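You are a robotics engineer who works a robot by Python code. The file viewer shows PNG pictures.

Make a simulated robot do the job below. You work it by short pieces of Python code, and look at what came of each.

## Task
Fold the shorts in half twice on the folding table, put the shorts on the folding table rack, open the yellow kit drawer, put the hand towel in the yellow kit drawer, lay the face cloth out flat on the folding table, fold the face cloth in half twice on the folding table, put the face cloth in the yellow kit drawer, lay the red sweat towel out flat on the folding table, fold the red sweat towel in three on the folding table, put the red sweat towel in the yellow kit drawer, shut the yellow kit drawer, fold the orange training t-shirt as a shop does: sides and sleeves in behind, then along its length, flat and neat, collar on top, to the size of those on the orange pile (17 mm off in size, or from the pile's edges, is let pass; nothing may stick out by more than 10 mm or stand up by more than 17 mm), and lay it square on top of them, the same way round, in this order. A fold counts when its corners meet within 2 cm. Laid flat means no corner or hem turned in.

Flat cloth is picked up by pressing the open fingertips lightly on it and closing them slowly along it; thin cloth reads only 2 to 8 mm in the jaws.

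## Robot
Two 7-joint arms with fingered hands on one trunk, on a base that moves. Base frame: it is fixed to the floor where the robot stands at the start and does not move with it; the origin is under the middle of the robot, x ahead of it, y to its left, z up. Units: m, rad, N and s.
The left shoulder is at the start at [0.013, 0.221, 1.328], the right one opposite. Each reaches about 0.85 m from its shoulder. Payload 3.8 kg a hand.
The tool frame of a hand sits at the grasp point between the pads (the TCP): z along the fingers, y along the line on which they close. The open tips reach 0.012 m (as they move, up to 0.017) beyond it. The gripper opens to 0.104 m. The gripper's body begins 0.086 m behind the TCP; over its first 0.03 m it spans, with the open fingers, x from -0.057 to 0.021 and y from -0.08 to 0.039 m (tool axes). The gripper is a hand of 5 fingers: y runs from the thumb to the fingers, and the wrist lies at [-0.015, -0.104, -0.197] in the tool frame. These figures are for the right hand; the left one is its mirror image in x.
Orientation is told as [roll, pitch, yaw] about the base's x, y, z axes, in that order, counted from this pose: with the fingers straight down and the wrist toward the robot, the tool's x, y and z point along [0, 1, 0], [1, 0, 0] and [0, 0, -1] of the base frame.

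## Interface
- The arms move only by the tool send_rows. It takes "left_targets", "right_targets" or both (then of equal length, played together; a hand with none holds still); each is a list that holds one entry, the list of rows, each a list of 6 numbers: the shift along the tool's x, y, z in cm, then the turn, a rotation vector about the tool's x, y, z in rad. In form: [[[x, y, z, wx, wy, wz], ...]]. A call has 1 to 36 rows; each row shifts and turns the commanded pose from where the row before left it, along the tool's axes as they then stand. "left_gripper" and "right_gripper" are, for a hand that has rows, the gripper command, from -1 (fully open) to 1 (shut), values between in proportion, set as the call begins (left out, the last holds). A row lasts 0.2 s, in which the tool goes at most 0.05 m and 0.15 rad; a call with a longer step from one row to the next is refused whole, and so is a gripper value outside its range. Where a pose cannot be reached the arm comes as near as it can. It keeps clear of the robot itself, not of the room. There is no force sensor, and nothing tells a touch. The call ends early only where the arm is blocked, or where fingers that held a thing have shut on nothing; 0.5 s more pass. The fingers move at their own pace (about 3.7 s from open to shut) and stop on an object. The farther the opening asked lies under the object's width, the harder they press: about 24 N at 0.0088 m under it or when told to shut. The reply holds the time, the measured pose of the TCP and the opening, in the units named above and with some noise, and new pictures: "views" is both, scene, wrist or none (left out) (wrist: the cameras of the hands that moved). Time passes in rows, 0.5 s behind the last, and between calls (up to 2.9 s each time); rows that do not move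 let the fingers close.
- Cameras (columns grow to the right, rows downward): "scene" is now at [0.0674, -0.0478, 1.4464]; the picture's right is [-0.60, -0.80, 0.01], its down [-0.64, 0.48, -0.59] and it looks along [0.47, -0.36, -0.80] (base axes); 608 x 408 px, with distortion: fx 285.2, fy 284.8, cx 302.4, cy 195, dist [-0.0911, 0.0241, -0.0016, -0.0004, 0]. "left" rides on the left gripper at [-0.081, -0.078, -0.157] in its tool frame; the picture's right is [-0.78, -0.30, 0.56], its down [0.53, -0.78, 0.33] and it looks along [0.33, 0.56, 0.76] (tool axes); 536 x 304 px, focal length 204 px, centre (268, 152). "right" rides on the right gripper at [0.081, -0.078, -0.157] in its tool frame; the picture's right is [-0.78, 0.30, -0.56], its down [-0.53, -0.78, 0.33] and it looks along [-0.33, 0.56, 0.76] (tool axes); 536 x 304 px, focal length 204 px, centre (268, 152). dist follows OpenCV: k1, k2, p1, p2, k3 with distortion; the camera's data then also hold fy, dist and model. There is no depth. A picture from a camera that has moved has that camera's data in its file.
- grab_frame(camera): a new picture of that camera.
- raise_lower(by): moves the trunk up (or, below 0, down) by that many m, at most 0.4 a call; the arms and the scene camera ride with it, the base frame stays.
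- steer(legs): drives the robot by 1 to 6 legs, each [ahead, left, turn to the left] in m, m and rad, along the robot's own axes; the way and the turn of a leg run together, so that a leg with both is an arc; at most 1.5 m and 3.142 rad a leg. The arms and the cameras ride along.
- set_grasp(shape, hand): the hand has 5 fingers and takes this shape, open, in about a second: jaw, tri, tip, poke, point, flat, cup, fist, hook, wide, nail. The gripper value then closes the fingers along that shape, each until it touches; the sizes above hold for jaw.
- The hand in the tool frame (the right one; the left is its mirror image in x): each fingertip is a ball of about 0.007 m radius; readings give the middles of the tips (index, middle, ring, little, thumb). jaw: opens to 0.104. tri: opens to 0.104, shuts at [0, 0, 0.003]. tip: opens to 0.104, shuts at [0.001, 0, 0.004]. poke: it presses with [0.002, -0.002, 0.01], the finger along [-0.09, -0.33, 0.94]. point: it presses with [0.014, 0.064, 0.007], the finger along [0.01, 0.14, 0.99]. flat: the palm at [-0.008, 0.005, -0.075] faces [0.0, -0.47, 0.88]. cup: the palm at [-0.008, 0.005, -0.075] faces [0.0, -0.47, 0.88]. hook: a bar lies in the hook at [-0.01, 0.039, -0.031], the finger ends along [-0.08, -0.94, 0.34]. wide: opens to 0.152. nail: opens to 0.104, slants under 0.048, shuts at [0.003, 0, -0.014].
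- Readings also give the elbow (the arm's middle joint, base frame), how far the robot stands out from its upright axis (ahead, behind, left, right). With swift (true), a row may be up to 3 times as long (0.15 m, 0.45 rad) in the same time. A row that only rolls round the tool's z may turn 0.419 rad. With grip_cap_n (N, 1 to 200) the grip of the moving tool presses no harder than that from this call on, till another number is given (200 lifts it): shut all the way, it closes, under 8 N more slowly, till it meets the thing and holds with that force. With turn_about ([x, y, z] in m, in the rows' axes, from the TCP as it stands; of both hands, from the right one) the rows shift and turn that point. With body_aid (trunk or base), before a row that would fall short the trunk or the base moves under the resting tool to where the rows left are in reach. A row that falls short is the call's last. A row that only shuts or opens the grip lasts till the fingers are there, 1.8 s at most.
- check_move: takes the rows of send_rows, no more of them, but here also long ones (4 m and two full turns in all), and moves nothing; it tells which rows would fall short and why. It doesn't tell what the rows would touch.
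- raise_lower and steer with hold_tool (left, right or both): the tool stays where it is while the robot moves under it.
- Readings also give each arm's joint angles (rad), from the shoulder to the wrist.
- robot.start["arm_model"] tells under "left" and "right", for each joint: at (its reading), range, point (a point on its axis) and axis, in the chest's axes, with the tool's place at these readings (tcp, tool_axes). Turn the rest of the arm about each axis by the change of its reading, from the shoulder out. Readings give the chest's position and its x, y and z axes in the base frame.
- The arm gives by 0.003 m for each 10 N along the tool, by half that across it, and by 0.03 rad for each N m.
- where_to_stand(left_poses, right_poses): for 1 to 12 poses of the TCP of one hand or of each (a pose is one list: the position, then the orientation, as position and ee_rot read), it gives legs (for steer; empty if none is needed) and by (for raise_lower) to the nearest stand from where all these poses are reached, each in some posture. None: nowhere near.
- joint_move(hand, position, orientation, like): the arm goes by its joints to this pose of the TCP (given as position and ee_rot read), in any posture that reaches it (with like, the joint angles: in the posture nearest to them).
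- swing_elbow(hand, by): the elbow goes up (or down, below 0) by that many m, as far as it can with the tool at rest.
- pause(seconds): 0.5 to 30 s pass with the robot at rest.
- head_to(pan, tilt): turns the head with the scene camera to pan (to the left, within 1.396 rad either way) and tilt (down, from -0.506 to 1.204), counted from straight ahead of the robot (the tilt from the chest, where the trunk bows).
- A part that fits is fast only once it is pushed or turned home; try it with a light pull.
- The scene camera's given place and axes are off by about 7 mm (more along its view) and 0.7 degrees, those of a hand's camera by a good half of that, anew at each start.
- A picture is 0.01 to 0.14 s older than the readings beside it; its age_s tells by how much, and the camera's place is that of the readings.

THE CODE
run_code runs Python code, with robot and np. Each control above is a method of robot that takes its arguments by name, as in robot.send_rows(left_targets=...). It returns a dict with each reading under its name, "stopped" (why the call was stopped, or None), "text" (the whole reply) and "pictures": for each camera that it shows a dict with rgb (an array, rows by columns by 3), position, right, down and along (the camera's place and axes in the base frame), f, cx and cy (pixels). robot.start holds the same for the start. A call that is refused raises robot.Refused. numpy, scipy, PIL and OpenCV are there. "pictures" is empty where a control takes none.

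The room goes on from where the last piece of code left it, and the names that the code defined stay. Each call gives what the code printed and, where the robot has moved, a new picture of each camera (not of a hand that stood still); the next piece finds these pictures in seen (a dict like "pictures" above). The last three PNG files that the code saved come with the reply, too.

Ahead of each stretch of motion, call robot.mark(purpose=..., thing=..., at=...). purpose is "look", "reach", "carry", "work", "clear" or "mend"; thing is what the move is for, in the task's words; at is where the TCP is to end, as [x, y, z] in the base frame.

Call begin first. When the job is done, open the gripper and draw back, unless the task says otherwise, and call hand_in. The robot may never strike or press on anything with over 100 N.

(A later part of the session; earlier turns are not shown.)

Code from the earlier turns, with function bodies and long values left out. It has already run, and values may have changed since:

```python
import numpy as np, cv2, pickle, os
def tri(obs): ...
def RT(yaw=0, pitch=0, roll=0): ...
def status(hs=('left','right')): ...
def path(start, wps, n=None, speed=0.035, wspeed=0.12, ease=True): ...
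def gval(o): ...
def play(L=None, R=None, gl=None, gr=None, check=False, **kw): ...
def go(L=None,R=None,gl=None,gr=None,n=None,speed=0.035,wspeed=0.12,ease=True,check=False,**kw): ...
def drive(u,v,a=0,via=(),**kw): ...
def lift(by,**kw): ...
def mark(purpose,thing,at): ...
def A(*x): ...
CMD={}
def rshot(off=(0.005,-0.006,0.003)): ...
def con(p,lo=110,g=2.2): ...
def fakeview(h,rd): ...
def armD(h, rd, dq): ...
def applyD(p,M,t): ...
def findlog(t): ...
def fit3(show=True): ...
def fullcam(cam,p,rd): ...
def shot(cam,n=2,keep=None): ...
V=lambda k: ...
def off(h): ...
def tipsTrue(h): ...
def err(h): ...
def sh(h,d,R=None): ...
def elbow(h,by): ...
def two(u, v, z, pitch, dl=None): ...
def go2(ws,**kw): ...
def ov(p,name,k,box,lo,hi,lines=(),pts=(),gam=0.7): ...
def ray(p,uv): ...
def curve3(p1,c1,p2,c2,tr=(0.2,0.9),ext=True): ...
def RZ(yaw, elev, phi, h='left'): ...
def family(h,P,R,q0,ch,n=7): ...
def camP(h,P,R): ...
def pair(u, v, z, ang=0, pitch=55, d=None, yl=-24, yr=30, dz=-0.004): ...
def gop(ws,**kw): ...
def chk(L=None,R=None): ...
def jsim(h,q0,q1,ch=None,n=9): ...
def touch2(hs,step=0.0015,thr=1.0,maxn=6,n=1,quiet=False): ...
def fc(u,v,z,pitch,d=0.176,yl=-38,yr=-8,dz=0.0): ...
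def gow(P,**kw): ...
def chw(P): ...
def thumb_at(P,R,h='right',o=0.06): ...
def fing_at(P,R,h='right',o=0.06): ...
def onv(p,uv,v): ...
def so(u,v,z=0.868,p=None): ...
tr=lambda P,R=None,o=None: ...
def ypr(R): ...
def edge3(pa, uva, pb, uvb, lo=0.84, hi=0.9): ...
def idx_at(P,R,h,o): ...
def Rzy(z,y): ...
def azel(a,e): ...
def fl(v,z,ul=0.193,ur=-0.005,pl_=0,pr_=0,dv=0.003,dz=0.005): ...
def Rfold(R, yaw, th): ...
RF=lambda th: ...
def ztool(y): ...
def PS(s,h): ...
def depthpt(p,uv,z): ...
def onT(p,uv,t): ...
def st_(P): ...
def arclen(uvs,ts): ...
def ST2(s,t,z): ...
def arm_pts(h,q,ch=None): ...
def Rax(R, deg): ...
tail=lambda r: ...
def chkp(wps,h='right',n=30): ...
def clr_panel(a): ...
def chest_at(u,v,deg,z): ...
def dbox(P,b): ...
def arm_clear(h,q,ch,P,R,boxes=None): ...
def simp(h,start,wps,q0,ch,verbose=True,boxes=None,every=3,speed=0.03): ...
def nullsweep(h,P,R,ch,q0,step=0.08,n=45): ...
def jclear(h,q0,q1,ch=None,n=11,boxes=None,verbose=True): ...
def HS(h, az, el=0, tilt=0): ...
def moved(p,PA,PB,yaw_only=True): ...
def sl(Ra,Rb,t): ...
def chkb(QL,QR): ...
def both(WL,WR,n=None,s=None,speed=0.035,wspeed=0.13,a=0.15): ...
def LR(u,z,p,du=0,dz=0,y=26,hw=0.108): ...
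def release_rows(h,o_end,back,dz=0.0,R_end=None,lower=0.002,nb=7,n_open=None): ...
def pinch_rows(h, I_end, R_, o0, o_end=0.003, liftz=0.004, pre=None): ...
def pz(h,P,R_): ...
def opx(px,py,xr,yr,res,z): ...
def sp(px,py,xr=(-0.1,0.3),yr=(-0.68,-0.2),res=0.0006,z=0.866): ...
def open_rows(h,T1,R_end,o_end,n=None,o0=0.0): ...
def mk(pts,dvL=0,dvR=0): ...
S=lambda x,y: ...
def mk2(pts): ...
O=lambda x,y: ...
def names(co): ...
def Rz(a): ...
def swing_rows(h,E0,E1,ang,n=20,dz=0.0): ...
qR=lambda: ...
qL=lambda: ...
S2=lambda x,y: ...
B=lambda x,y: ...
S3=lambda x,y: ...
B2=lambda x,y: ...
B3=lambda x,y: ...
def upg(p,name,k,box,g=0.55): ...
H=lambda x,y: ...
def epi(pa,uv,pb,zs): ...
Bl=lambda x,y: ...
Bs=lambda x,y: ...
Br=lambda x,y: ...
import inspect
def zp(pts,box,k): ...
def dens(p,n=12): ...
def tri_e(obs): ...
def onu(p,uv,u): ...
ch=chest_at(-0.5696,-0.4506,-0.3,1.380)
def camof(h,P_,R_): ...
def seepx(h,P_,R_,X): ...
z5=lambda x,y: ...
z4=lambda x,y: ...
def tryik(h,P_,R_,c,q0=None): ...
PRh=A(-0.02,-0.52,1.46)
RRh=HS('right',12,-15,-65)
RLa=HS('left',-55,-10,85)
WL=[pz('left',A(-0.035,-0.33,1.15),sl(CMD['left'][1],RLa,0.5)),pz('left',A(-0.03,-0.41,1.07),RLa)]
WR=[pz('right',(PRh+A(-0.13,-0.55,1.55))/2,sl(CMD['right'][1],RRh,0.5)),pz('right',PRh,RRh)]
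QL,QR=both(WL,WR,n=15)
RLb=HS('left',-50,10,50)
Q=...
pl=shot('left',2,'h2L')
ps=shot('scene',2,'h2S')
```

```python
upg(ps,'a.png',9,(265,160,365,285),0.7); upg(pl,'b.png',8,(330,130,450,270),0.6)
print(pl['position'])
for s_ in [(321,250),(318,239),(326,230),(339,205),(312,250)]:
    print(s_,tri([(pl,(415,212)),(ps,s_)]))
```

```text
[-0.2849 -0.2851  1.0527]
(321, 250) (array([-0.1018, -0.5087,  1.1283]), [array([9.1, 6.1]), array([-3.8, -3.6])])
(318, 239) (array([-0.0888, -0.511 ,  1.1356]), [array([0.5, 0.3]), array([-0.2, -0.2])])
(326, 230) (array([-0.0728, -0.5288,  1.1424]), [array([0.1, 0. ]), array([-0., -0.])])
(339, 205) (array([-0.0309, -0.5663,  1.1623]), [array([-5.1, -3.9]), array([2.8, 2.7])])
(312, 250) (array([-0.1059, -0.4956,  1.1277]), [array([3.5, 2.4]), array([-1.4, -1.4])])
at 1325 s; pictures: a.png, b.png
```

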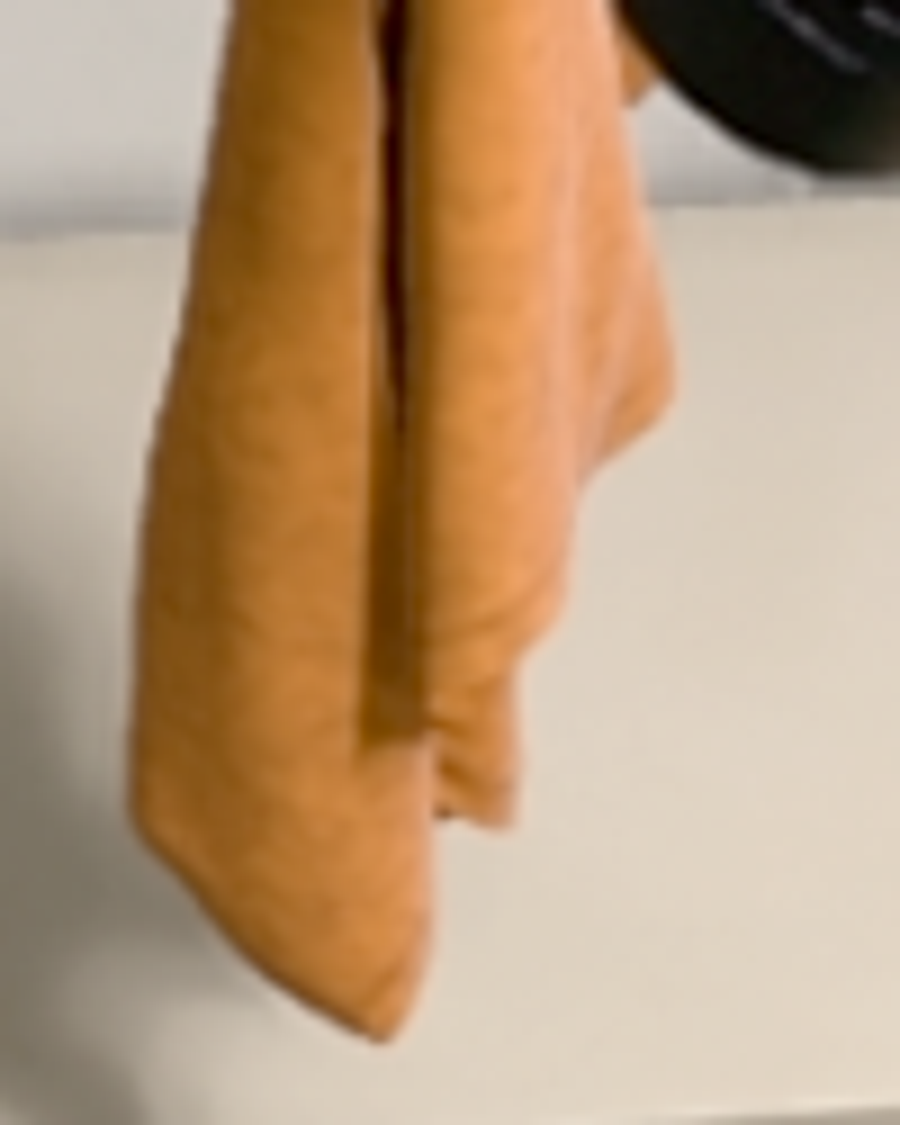

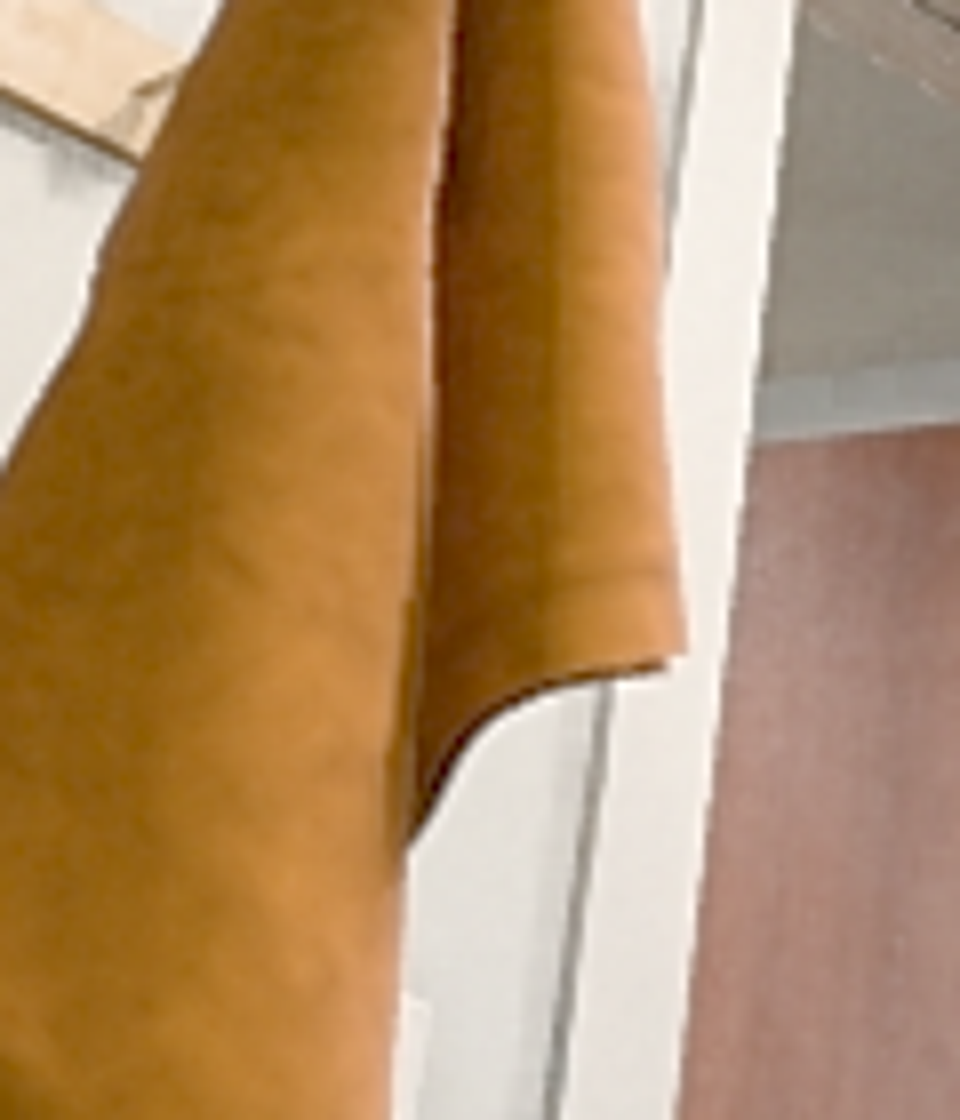

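```python
for v_ in (-0.52,-0.44,-0.38):
    print('R',v_,simp('right',CMD['right'],[pz('right',A(-0.02,v_,1.46),RRh)],qR(),ch,verbose=False))
    for az,el,tl in [(-10,30,0),(-25,30,0),(-25,30,15)]:
        R_=HS('left',az,el,tl)
        print('   L',az,el,tl,simp('left',CMD['left'],[pz('left',A(-0.068,v_+0.003,1.16),R_)],qL(),ch,verbose=False))
for ub,vb,dg,zc in [(-0.38,-0.55,0,1.22),(-0.40,-0.50,20,1.22),(-0.40,-0.55,20,1.22),(-0.40,-0.60,20,1.22)]:
  c=chest_at(ub,vb,dg,zc); print('chest',ub,vb,dg,zc)
  print(' R rev',tryik('right',(0.27,-0.30,1.0),RT(45,45),c))
  print(' L rev',tryik('left',(-0.01,-0.30,0.92),HS('left',-10,-50,0),c))
  print(' R end',tryik('right',(0.27,-0.48,0.885),RT(45,50),c))
  print(' L end',tryik('left',(-0.01,-0.39,0.885),HS('left',-5,-55,15),c))
```

```text
R -0.52 (array([ 1.0135,  0.5741, -0.9133,  2.1377, -0.467 , -1.2694,  1.5719]), (0.389, (0, 'panel'), 0), np.float64(0.0001))
   L -10 30 0 (array([ 0.3024, -0.3714, -0.7451,  0.9325,  1.0746,  1.4575,  0.5689]), (0.203, (4, 'table'), 0), np.float64(0.0002))
   L -25 30 0 (array([ 0.1193, -0.2852, -0.6461,  1.208 ,  0.8887,  1.0828,  0.6883]), (0.203, (4, 'table'), 0), np.float64(0.0))
   L -25 30 15 (array([ 0.2001, -0.2911, -0.6412,  1.0523,  0.7679,  1.2382,  0.6073]), (0.203, (4, 'table'), 0), np.float64(0.0001))
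R -0.44 (array([ 1.087 ,  0.323 , -1.0252,  1.9851, -0.576 , -1.3636,  1.5504]), (0.397, (0, 'panel'), 0), np.float64(0.0))
   L -10 30 0 (array([ 0.0854, -0.272 , -0.5476,  1.2702,  0.9079,  1.2165,  0.5951]), (0.203, (4, 'table'), 0), np.float64(0.0))
   L -25 30 0 (array([ 0.0233, -0.1038, -0.5862,  1.4567,  0.9573,  0.9645,  0.6954]), (0.203, (4, 'table'), 0), np.float64(0.0))
   L -25 30 15 (array([ 0.0937, -0.1008, -0.5935,  1.3206,  0.8228,  1.1169,  0.6258]), (0.204, (4, 'table'), 0), np.float64(0.0))
R -0.38 (array([ 1.1361,  0.1413, -1.0902,  1.8307, -0.6408, -1.406 ,  1.5635]), (0.398, (0, 'panel'), 0), np.float64(0.0))
   L -10 30 0 (array([ 0.018 , -0.148 , -0.4986,  1.4403,  0.9651,  1.1239,  0.6004]), (0.203, (4, 'table'), 0), np.float64(0.0))
   L -25 30 0 (array([-0.0286,  0.0253, -0.5233,  1.5862,  1.0189,  0.8976,  0.7245]), (0.203, (4, 'table'), 0), np.float64(0.0))
   L -25 30 15 (array([ 0.0388,  0.0304, -0.539 ,  1.455 ,  0.8749,  1.0527,  0.6633]), (0.204, (4, 'table'), 0), np.float64(0.0))
chest -0.38 -0.55 0 1.22
 R rev ([1.14, -0.15, -1.16, 0.84, 0.22, -0.16, 0.67], 0.0001, (0.144, (4, 'table')), [-0.1, -0.7, 1.09])
 L rev ([-0.48, -0.32, -0.16, 2.48, -0.85, -1.13, 1.5], 0.0101, (0.1, (4, 'table')), [-0.47, -0.43, 0.97])
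 R end ([0.82, 0.24, -1.01, 1.03, -0.1, 0.21, 0.83], 0.0, (0.023, (4, 'table')), [-0.14, -0.82, 1.02])
 L end ([-0.54, -0.29, -0.44, 2.31, -1.21, -1.12, 1.63], 0.0, (0.073, (4, 'table')), [-0.49, -0.43, 0.98])
chest -0.4 -0.5 20 1.22
 R rev ([0.88, 0.46, -0.87, 1.41, 0.15, -0.35, 0.7], 0.0, (0.127, (1, 'table')), [-0.06, -0.73, 1.04])
 L rev ([-0.23, -0.26, -0.54, 2.19, -0.92, -1.26, 1.54], 0.0, (0.1, (4, 'table')), [-0.47, -0.39, 0.94])
 R end ([0.43, 0.69, -0.58, 1.4, -0.08, 0.16, 0.84], 0.0, (0.023, (4, 'table')), [-0.14, -0.83, 1.01])
 L end ([-0.31, -0.34, -0.72, 1.97, -1.23, -1.17, 1.61], 0.0001, (0.073, (4, 'table')), [-0.48, -0.42, 0.96])
chest -0.4 -0.55 20 1.22
 R rev ([0.92, 0.29, -0.87, 1.27, 0.08, -0.36, 0.7], 0.0, (0.126, (1, 'table')), [-0.06, -0.73, 1.04])
 L rev ([-0.17, -0.18, -0.41, 2.23, -0.76, -1.26, 1.48], 0.0001, (0.1, (4, 'table')), [-0.47, -0.41, 0.93])
 R end ([0.48, 0.58, -0.61, 1.36, -0.13, 0.1, 0.82], 0.0001, (0.023, (4, 'table')), [-0.13, -0.84, 0.99])
 L end ([-0.29, -0.28, -0.62, 2.06, -1.1, -1.14, 1.52], 0.0, (0.073, (4, 'table')), [-0.49, -0.45, 0.95])
chest -0.4 -0.6 20 1.22
 R rev ([0.98, 0.12, -0.86, 1.07, -0.0, -0.33, 0.71], 0.0001, (0.131, (1, 'table')), [-0.06, -0.73, 1.05])
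 L rev ([-0.12, -0.08, -0.28, 2.25, -0.59, -1.27, 1.43], 0.0, (0.1, (4, 'table')), [-0.46, -0.42, 0.93])
 R end ([0.54, 0.45, -0.62, 1.28, -0.2, 0.06, 0.81], 0.0001, (0.023, (4, 'table')), [-0.12, -0.85, 0.99])
 L end ([-0.24, -0.2, -0.51, 2.12, -0.94, -1.14, 1.44], 0.0001, (0.073, (4, 'table')), [-0.48, -0.47, 0.94])
at 1325 s; pictures: none, as the robot has not moved
```

```python
RLc=HS('left',-18,32,0); tgt=A(-0.068,-0.417,1.158); PLc=tgt-0.075*RLc[:,2]
mark('reach','orange training t-shirt (hem corner)',PLc)
QL,QR=both([pz('left',PLc,RLc)],[pz('right',A(-0.02,-0.42,1.46),RRh)],n=14); chkb(QL,QR)
r=play(L=QL,R=QR)
robot.pause(seconds=1.0)
status()
pl=shot('left',2,'h3L'); pr=shot('right',2,'h3R'); ps=shot('scene',2,'h3S')
upg(ps,'a.png',7,(210,160,350,300),0.7); upg(pl,'b.png',5,(220,80,440,290),0.6)
```

```text
left max step 0.65 0.077
right max step 0.84 0.0
['every row is in reach']
t 1327.7 base [-0.5696 -0.4506 -0.0055] chest [-0.5979 -0.4493  1.3798] trunk [-0.451, 0.006] out [0.56, 0.36, 0.34, 0.34]
  left [-0.1281 -0.3953  1.1195] err [-0.6982  1.1715 -0.2209] mm [-0.001 -0.002  0.004] open 0.0402 q [-0.079, 0.01, -0.675, 1.468, 0.988, 1.234, 0.731] elb [-0.5566 -0.2439  1.0871]
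  right [-0.0209 -0.42    1.4587] err [-1.4442  0.5839  1.4355] mm [ 0.001  0.004 -0.001] open 0.0 q [1.107, 0.264, -1.049, 1.948, -0.592, -1.395, 1.545] elb [-0.2951 -0.7232  1.264 ]
at 1329 s; pictures: scene, right, left, a.png, b.png
```

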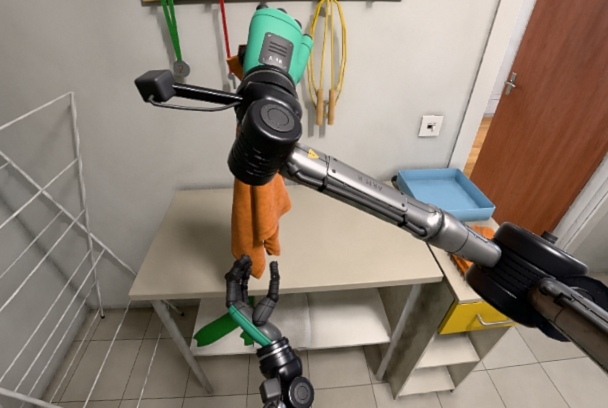

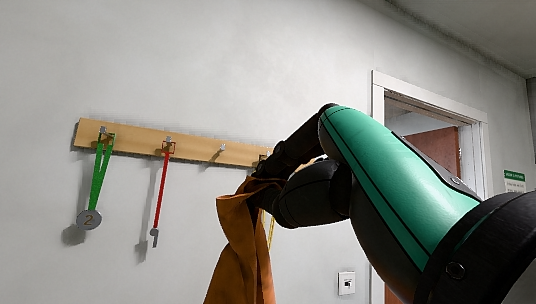

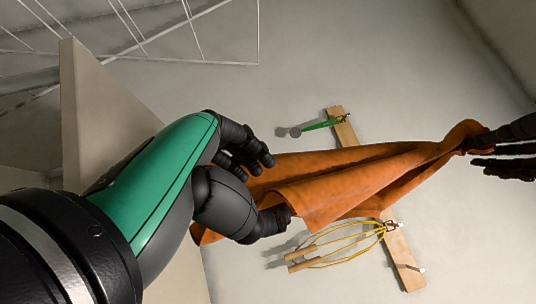

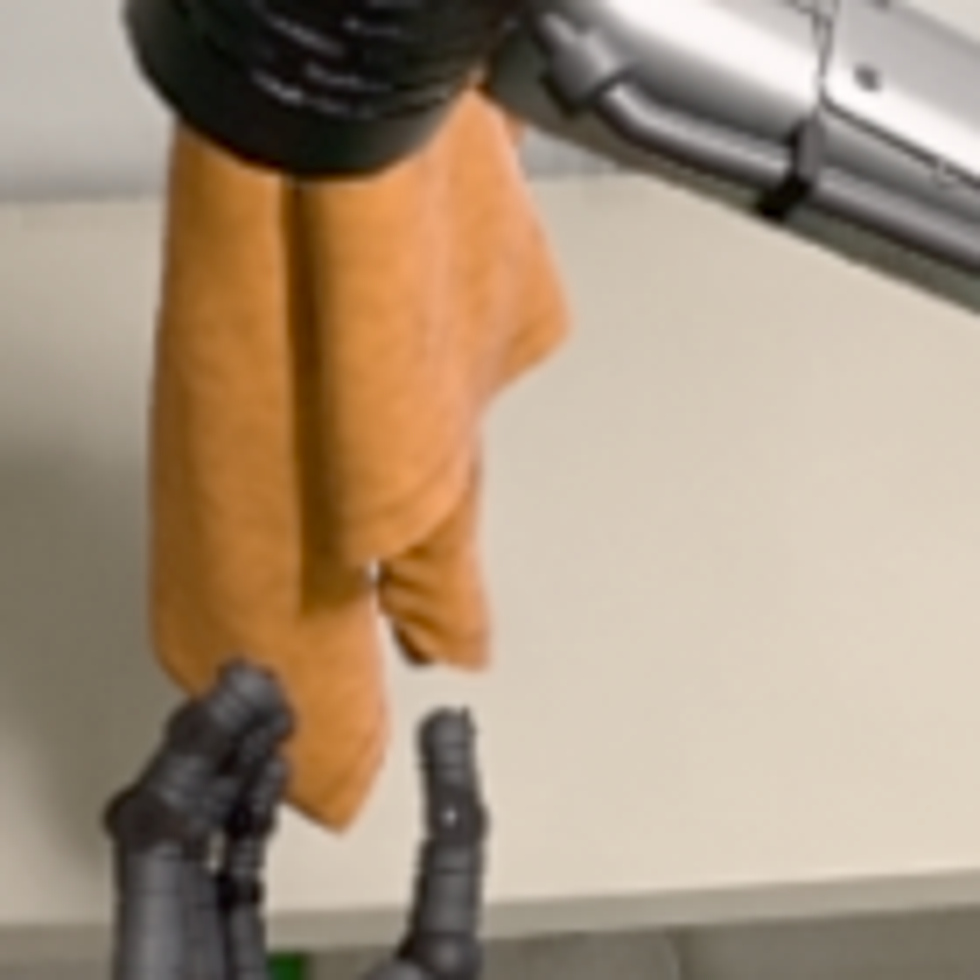

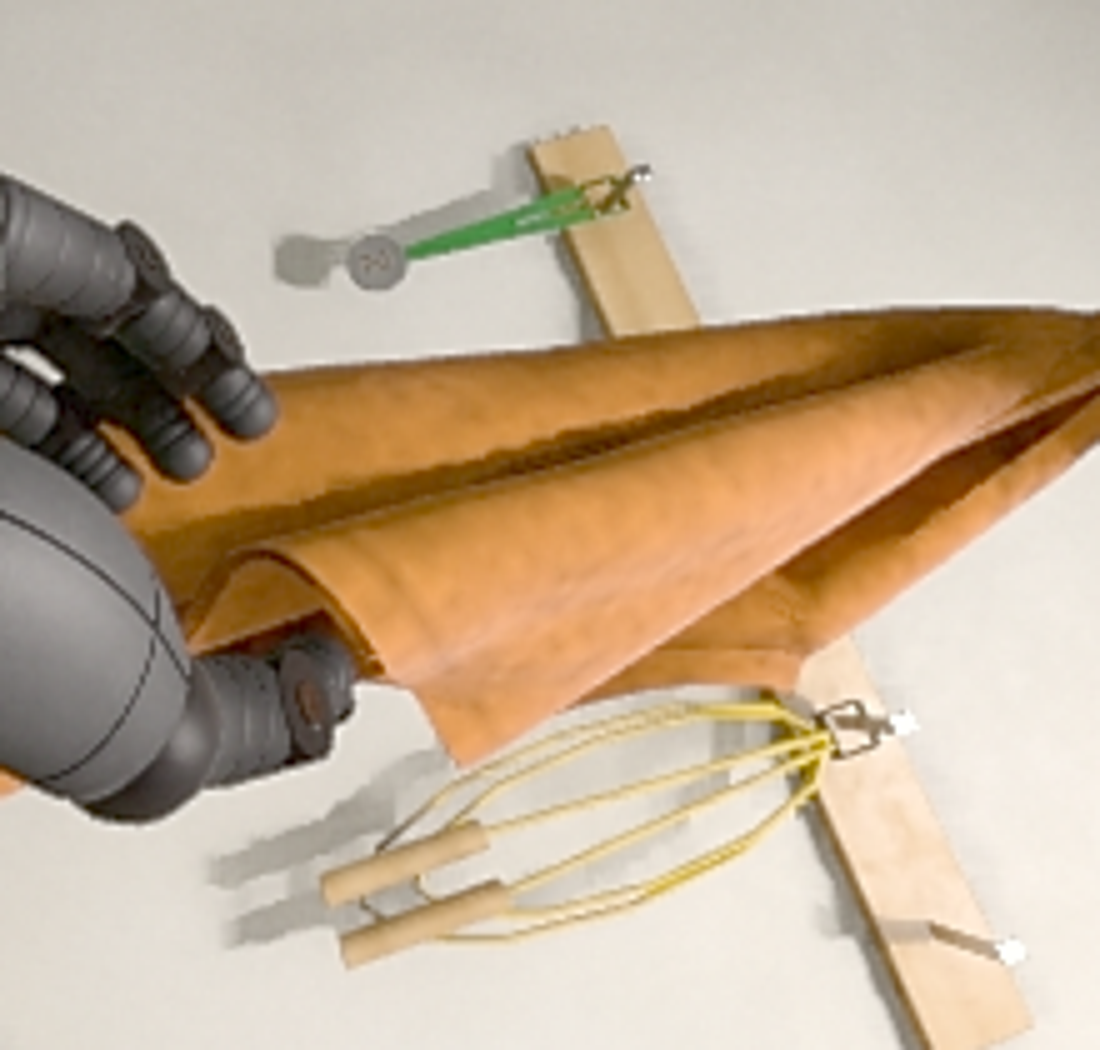

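```python
zl=lambda x,y: zp([(x,y)],(220,80),5)[0]; zs=lambda x,y: zp([(x,y)],(210,160),7)[0]
print(tri([(pl,zl(458,765)),(ps,zs(568,335))]))
hs_=dens(np.array([zs(*q_) for q_ in [(345,550),(365,562),(410,545),(450,510),(472,470),(485,405),(520,378),(568,338)]]))
for a in [(230,555),(265,545),(300,570),(340,615),(385,665),(415,690),(440,730),(458,765)]:
    res=[tri_e([(pl,zl(*a)),(ps,b)]) for b in hs_]; e=np.array([r_[1] for r_ in res]); j=e.argmin()
    print(a,round(j/12,1),np.round(res[j][0],4),round(e[j],1),round(np.linalg.norm(res[j][0]-A(-0.021,-0.42,1.463)),3))
upg(pl,'a.png',12,(245,170,335,245),0.6)
```

```text
(array([-0.0207, -0.4619,  1.1619]), [array([0.1, 0.2]), array([-0.1, -0. ])])
(230, 555) 0.0 [-0.0594 -0.3933  1.1168] 0.9 0.349
(265, 545) 0.0 [-0.0679 -0.3945  1.1253] 1.0 0.342
(300, 570) 1.0 [-0.0781 -0.4023  1.1304] 0.0 0.338
(340, 615) 2.0 [-0.078 -0.415  1.136] 0.2 0.332
(385, 665) 3.3 [-0.0678 -0.4288  1.1439] 0.0 0.323
(415, 690) 5.1 [-0.04   -0.4382  1.1539] 0.1 0.31
(440, 730) 6.2 [-0.032  -0.4502  1.1582] 0.2 0.306
(458, 765) 6.9 [-0.0231 -0.461   1.1615] 0.2 0.304
at 1329 s; pictures: a.png
```

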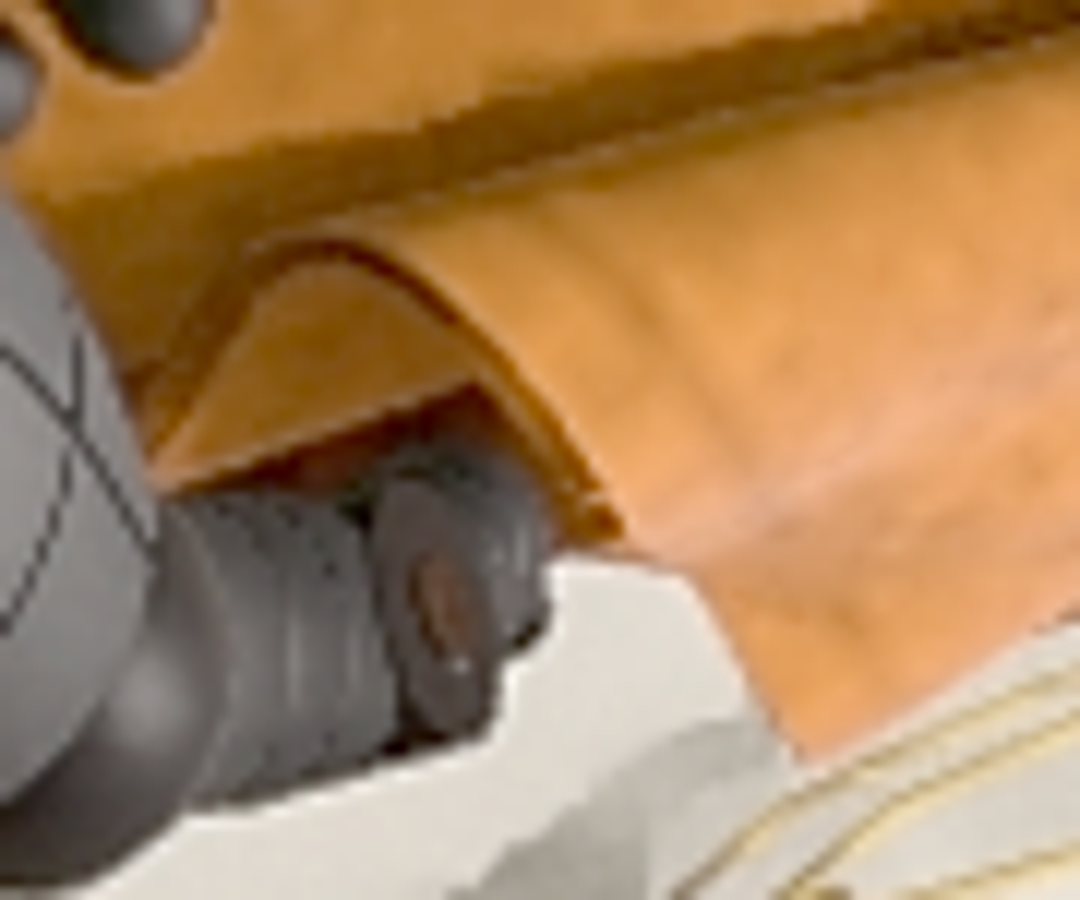

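```python
sS,sL,sR=V('spS'),V('spL'),V('spR')
cA=tri([(sS,(312,261)),(sL,(506.5,276))]); print(cA)
cB=tri([(sS,(447.5,172)),(sL,(413.5,146.5)),(sR,(252,168))]); print(cB)
print(np.linalg.norm(cA[0]-cB[0]))
aA=tri([(sS,(199.5,179)),(sL,(353,198))]); print('armpit',aA,np.linalg.norm(aA[0]-cA[0]))
uA=tri([(sS,(180,190)),(sL,(353,203))]); print(uA)
print(tri([(sS,(264,158.5)),(sL,(338,237))]))
upg(sS,'a.png',5,(280,120,470,280),0.8); upg(sL,'b.png',6,(340,130,536,300),0.7); upg(V('hgR6'),'c.png',6,(160,70,330,240),0.7)
```

```text
(array([-0.1108, -0.4982,  1.0956]), [array([-0. ,  0.7]), array([-1.6, -0.5])])
(array([-0.1357, -0.6969,  1.3048]), [array([-0.9,  1.7]), array([-0.8, -1. ]), array([2.2, 2. ])])
0.2895906486958389
armpit (array([-0.0954, -0.3204,  1.2834]), [array([0.9, 2.6]), array([-3.9, -1.5])]) 0.25913451737500903
(array([-0.1077, -0.2899,  1.2762]), [array([0.3, 0.7]), array([-1.2, -0.5])])
(array([ 0.0153, -0.4154,  1.2532]), [array([0.7, 2.2]), array([-2.6, -1.3])])
at 1329 s; pictures: a.png, b.png, c.png
```

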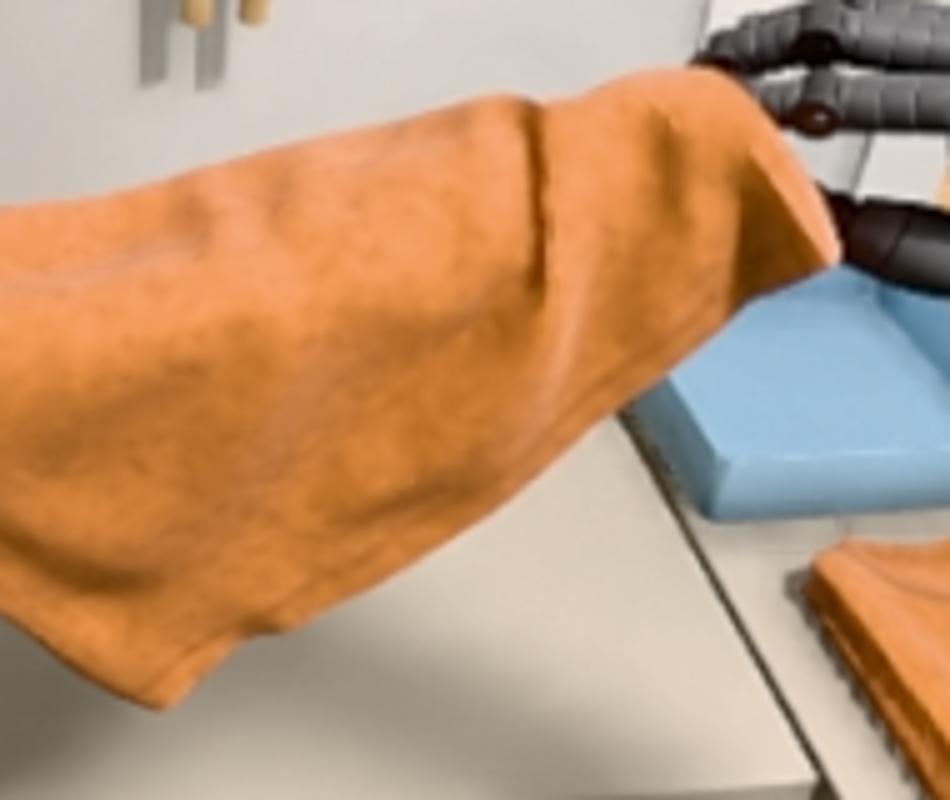

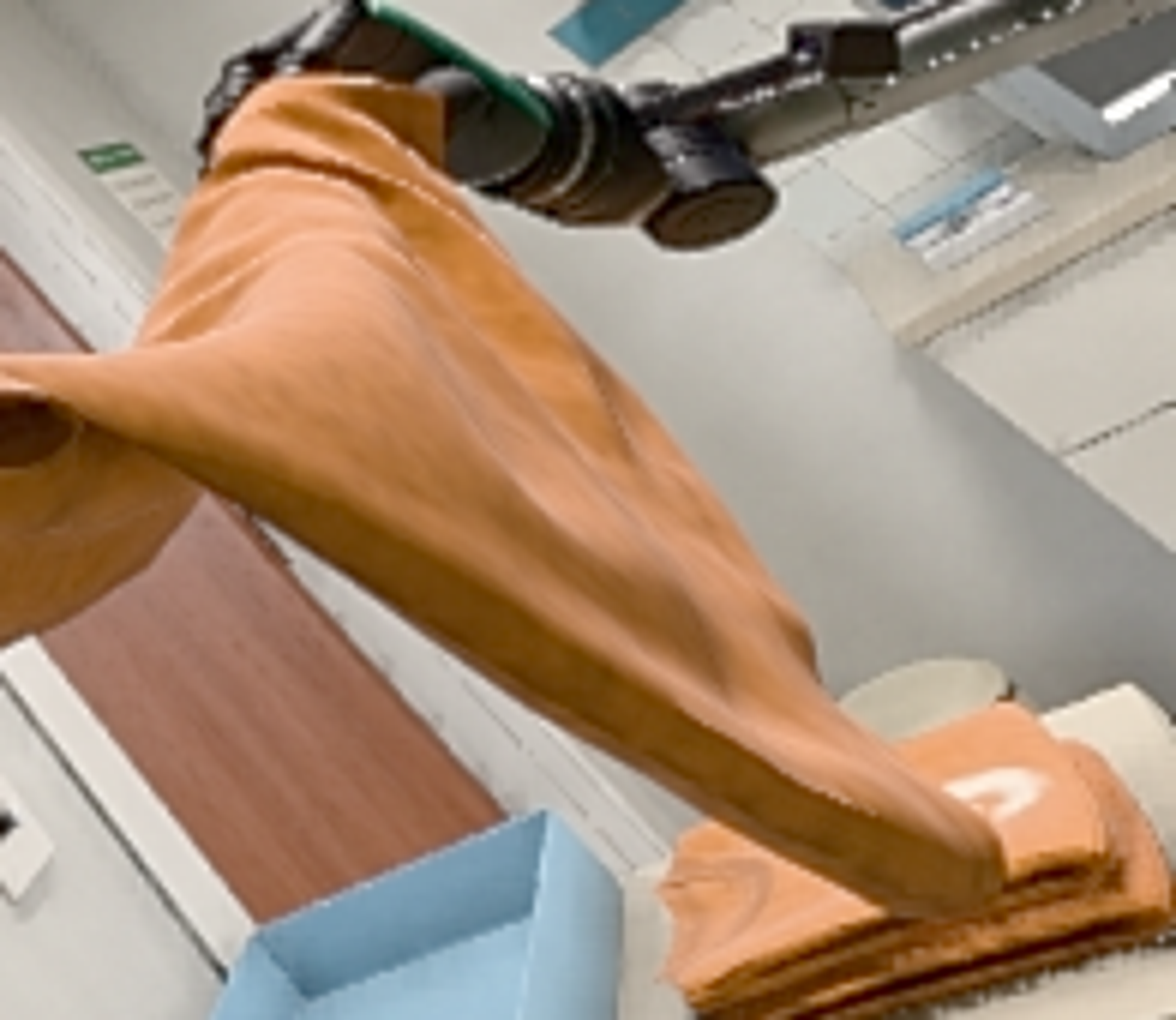

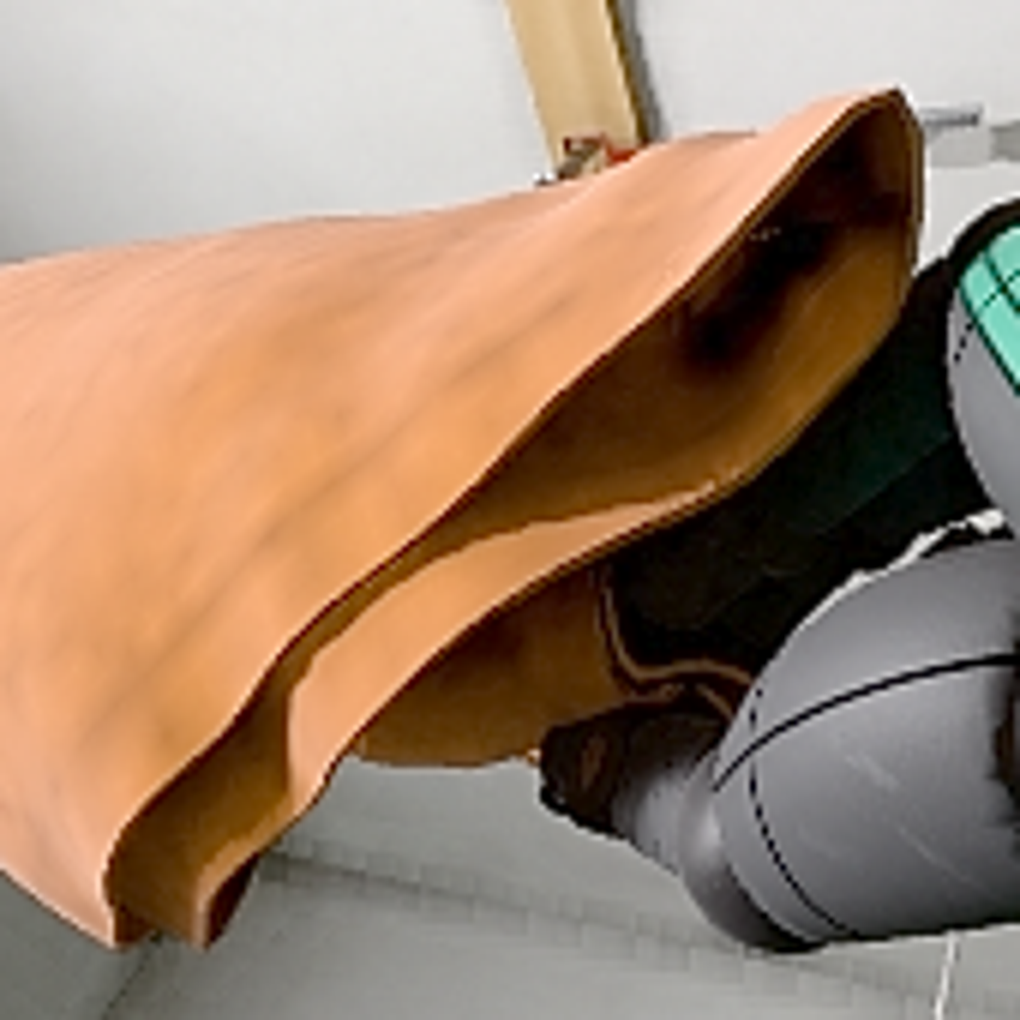

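```python
tgt=A(-0.040,-0.438,1.173)
for az,el,tl in [(-15,42,150),(-15,45,165),(-25,45,160),(-5,45,150),(-15,55,160)]:
    R_=HS('left',az,el,tl); pre=tgt-0.085*R_[:,2]
    Rm=HS('left',(az-18)/2,(el+32)/2,tl/2)
    q,w,e=simp('left',CMD['left'],[pz('left',(pre+CMD['left'][0])/2,Rm),pz('left',pre,R_)],qL(),ch,verbose=False)
    q2,w2,e2=simp('left',pz('left',pre,R_),[pz('left',tgt,R_)],q,ch,verbose=False)
    print(az,el,tl,np.round(q,2),w,e,np.round(q2,2),e2,'y',np.round(R_[:,1],2),'cam',np.round(camof('left',tgt,R_)['position'],3),'wrist',np.round(tgt+R_@A(0.015,-0.104,-0.197),3))
    print('   thumb',np.round(tgt+R_@A(0,-0.024,0.003),3),'idx',np.round(tgt+R_@A(-0.006,0.024,0.003),3),'mid',np.round(tgt+R_@A(0.011,0.024,0.003),3),'ring',np.round(tgt+R_@A(0.028,0.024,0.0),3))
```

```text
-15 42 150 [ 0.26  0.23 -0.62  1.06 -0.11  1.42 -1.04] (0.133, (5, 'table'), 22) 0.0 [ 0.43  0.18 -0.61  1.02 -0.1   1.32 -0.97] 0.0 y [-0.55 -0.75  0.37] cam [-0.075 -0.401  0.987] wrist [-0.131 -0.313  1.012]
   thumb [-0.025 -0.421  1.166] idx [-0.048 -0.46   1.18 ] mid [-0.056 -0.45   1.191] ring [-0.065 -0.438  1.2  ]
-15 45 165 [ 0.23  0.27 -0.61  1.14 -0.17  1.29 -1.25] (0.123, (5, 'table'), 23) 0.0 [ 0.38  0.23 -0.61  1.14 -0.16  1.17 -1.17] 0.0 y [-0.43 -0.89  0.18] cam [-0.066 -0.375  0.992] wrist [-0.139 -0.303  1.025]
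   thumb [-0.028 -0.417  1.171] idx [-0.045 -0.462  1.175] mid [-0.055 -0.455  1.187] ring [-0.067 -0.447  1.197]
-25 45 160 [ 0.31  0.17 -0.46  0.94 -0.36  1.55 -0.95] (0.109, (5, 'table'), 22) 0.001 [ 0.46  0.12 -0.46  0.93 -0.36  1.42 -0.88] 0.0 y [-0.62 -0.75  0.24] cam [-0.055 -0.38   0.989] wrist [-0.109 -0.292  1.019]
   thumb [-0.023 -0.421  1.169] idx [-0.05  -0.46   1.177] mid [-0.058 -0.45   1.188] ring [-0.068 -0.439  1.197]
-5 45 150 [ 0.19  0.06 -0.43  1.02 -0.28  1.42 -1.15] (0.126, (5, 'table'), 23) 0.0002 [ 0.34  0.05 -0.42  1.03 -0.27  1.29 -1.07] 0.0 y [-0.43 -0.83  0.35] cam [-0.071 -0.408  0.985] wrist [-0.143 -0.331  1.006]
   thumb [-0.028 -0.418  1.167] idx [-0.045 -0.461  1.18 ] mid [-0.054 -0.452  1.19 ] ring [-0.066 -0.443  1.199]
-15 55 160 [ 0.51  0.1  -0.76  0.58 -0.07  1.72 -1.35] (0.078, (5, 'table'), 23) 0.028 [ 0.58  0.13 -0.73  0.76 -0.04  1.52 -1.27] 0.0 y [-0.51 -0.84  0.2 ] cam [-0.034 -0.392  0.985] wrist [-0.106 -0.314  0.999]
   thumb [-0.026 -0.418  1.171] idx [-0.047 -0.462  1.177] mid [-0.058 -0.453  1.186] ring [-0.071 -0.443  1.193]
at 1329 s; pictures: none, as the robot has not moved
```

```python
RLc=HS('left',-5,26,0); tgt=A(-0.067,-0.412,1.160)
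mark('reach','orange training t-shirt (hem)',tgt)
r=go(L=[pz('left',tgt-0.035*RLc[:,2],RLc),pz('left',tgt,RLc)],gl=gval(0.050),n=10)
status(['left'])
pl=shot('left',2,'h4L'); ps=shot('scene',2,'h4S')
upg(ps,'a.png',7,(210,160,350,300),0.7); upg(pl,'b.png',6,(200,110,380,260),0.6)
```

```text
t 1332.4 base [-0.5696 -0.4506 -0.0055] chest [-0.5981 -0.4493  1.3807] trunk [-0.451, 0.006] out [0.56, 0.36, 0.34, 0.34]
  left [-0.0668 -0.4099  1.1607] err [-0.6986  1.0585  0.217 ] mm [ 0.003 -0.002 -0.003] open 0.0484 q [0.372, 0.066, -1.037, 1.347, 1.564, 1.609, 0.351] elb [-0.4363 -0.2351  1.1129]
at 1333 s; pictures: scene, left, a.png, b.png
```

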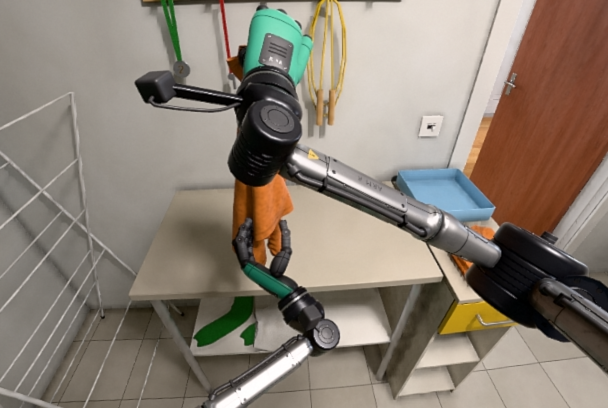

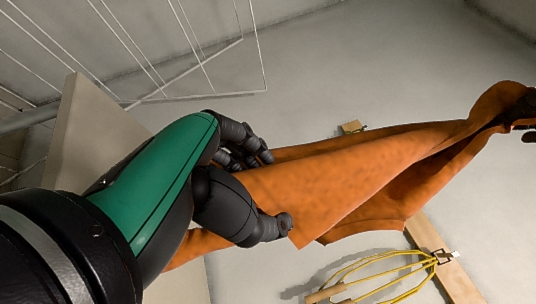

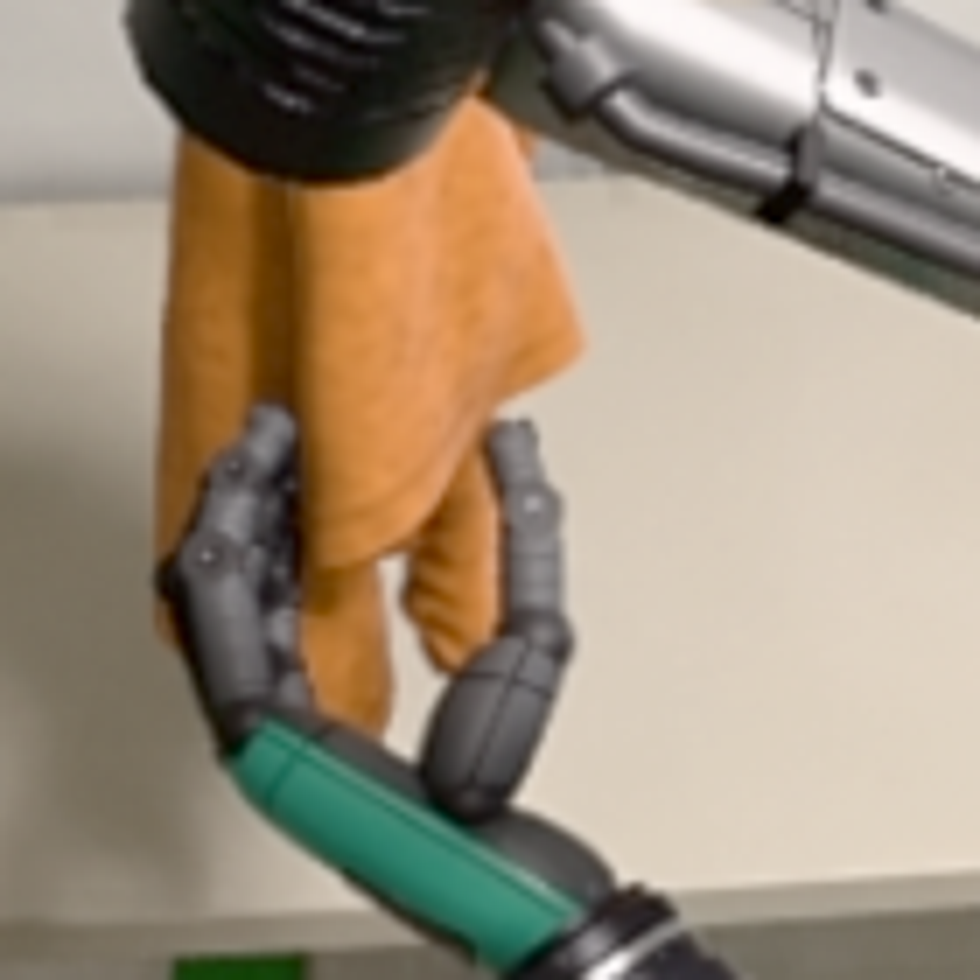

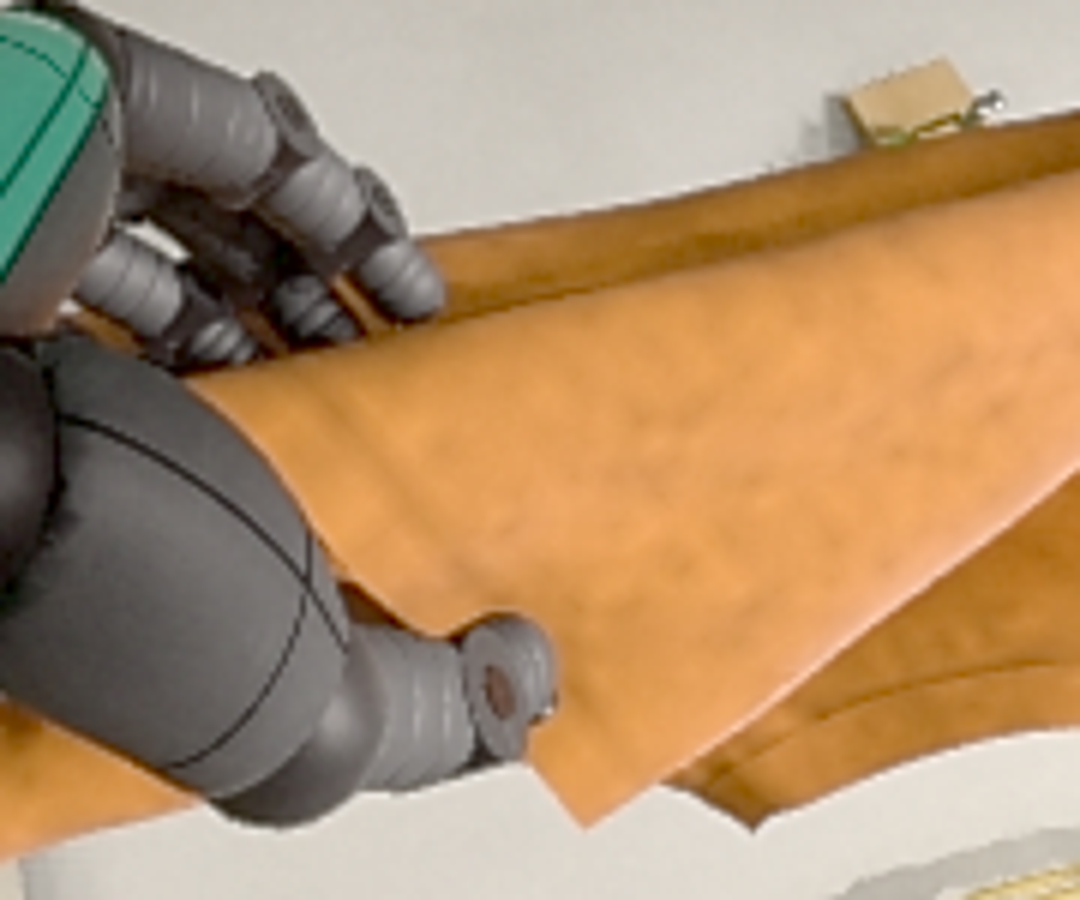

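```python
tgt=A(-0.067,-0.413,1.165)
mark('reach','orange training t-shirt (hem)',tgt)
Q=list(path(CMD['left'],[pz('left',tgt,RLc)],speed=0.002,ease=False)); Q=Q+[Q[-1]]*(10-len(Q))
r=play(L=Q,gl=1)
status(['left'])
pl=shot('left',2,'h5L'); ps=shot('scene',2,'h5S')
upg(ps,'a.png',7,(210,160,350,300),0.7); upg(pl,'b.png',6,(200,110,380,260),0.6)
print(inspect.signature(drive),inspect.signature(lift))
```

```text
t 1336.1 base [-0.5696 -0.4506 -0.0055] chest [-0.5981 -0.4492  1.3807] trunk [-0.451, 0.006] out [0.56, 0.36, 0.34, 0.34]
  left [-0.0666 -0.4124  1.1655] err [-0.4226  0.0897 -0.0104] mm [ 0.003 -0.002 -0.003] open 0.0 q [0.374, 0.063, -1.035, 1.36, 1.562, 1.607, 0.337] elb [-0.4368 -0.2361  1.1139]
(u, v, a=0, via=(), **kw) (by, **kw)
at 1337 s; pictures: scene, left, a.png, b.png
```

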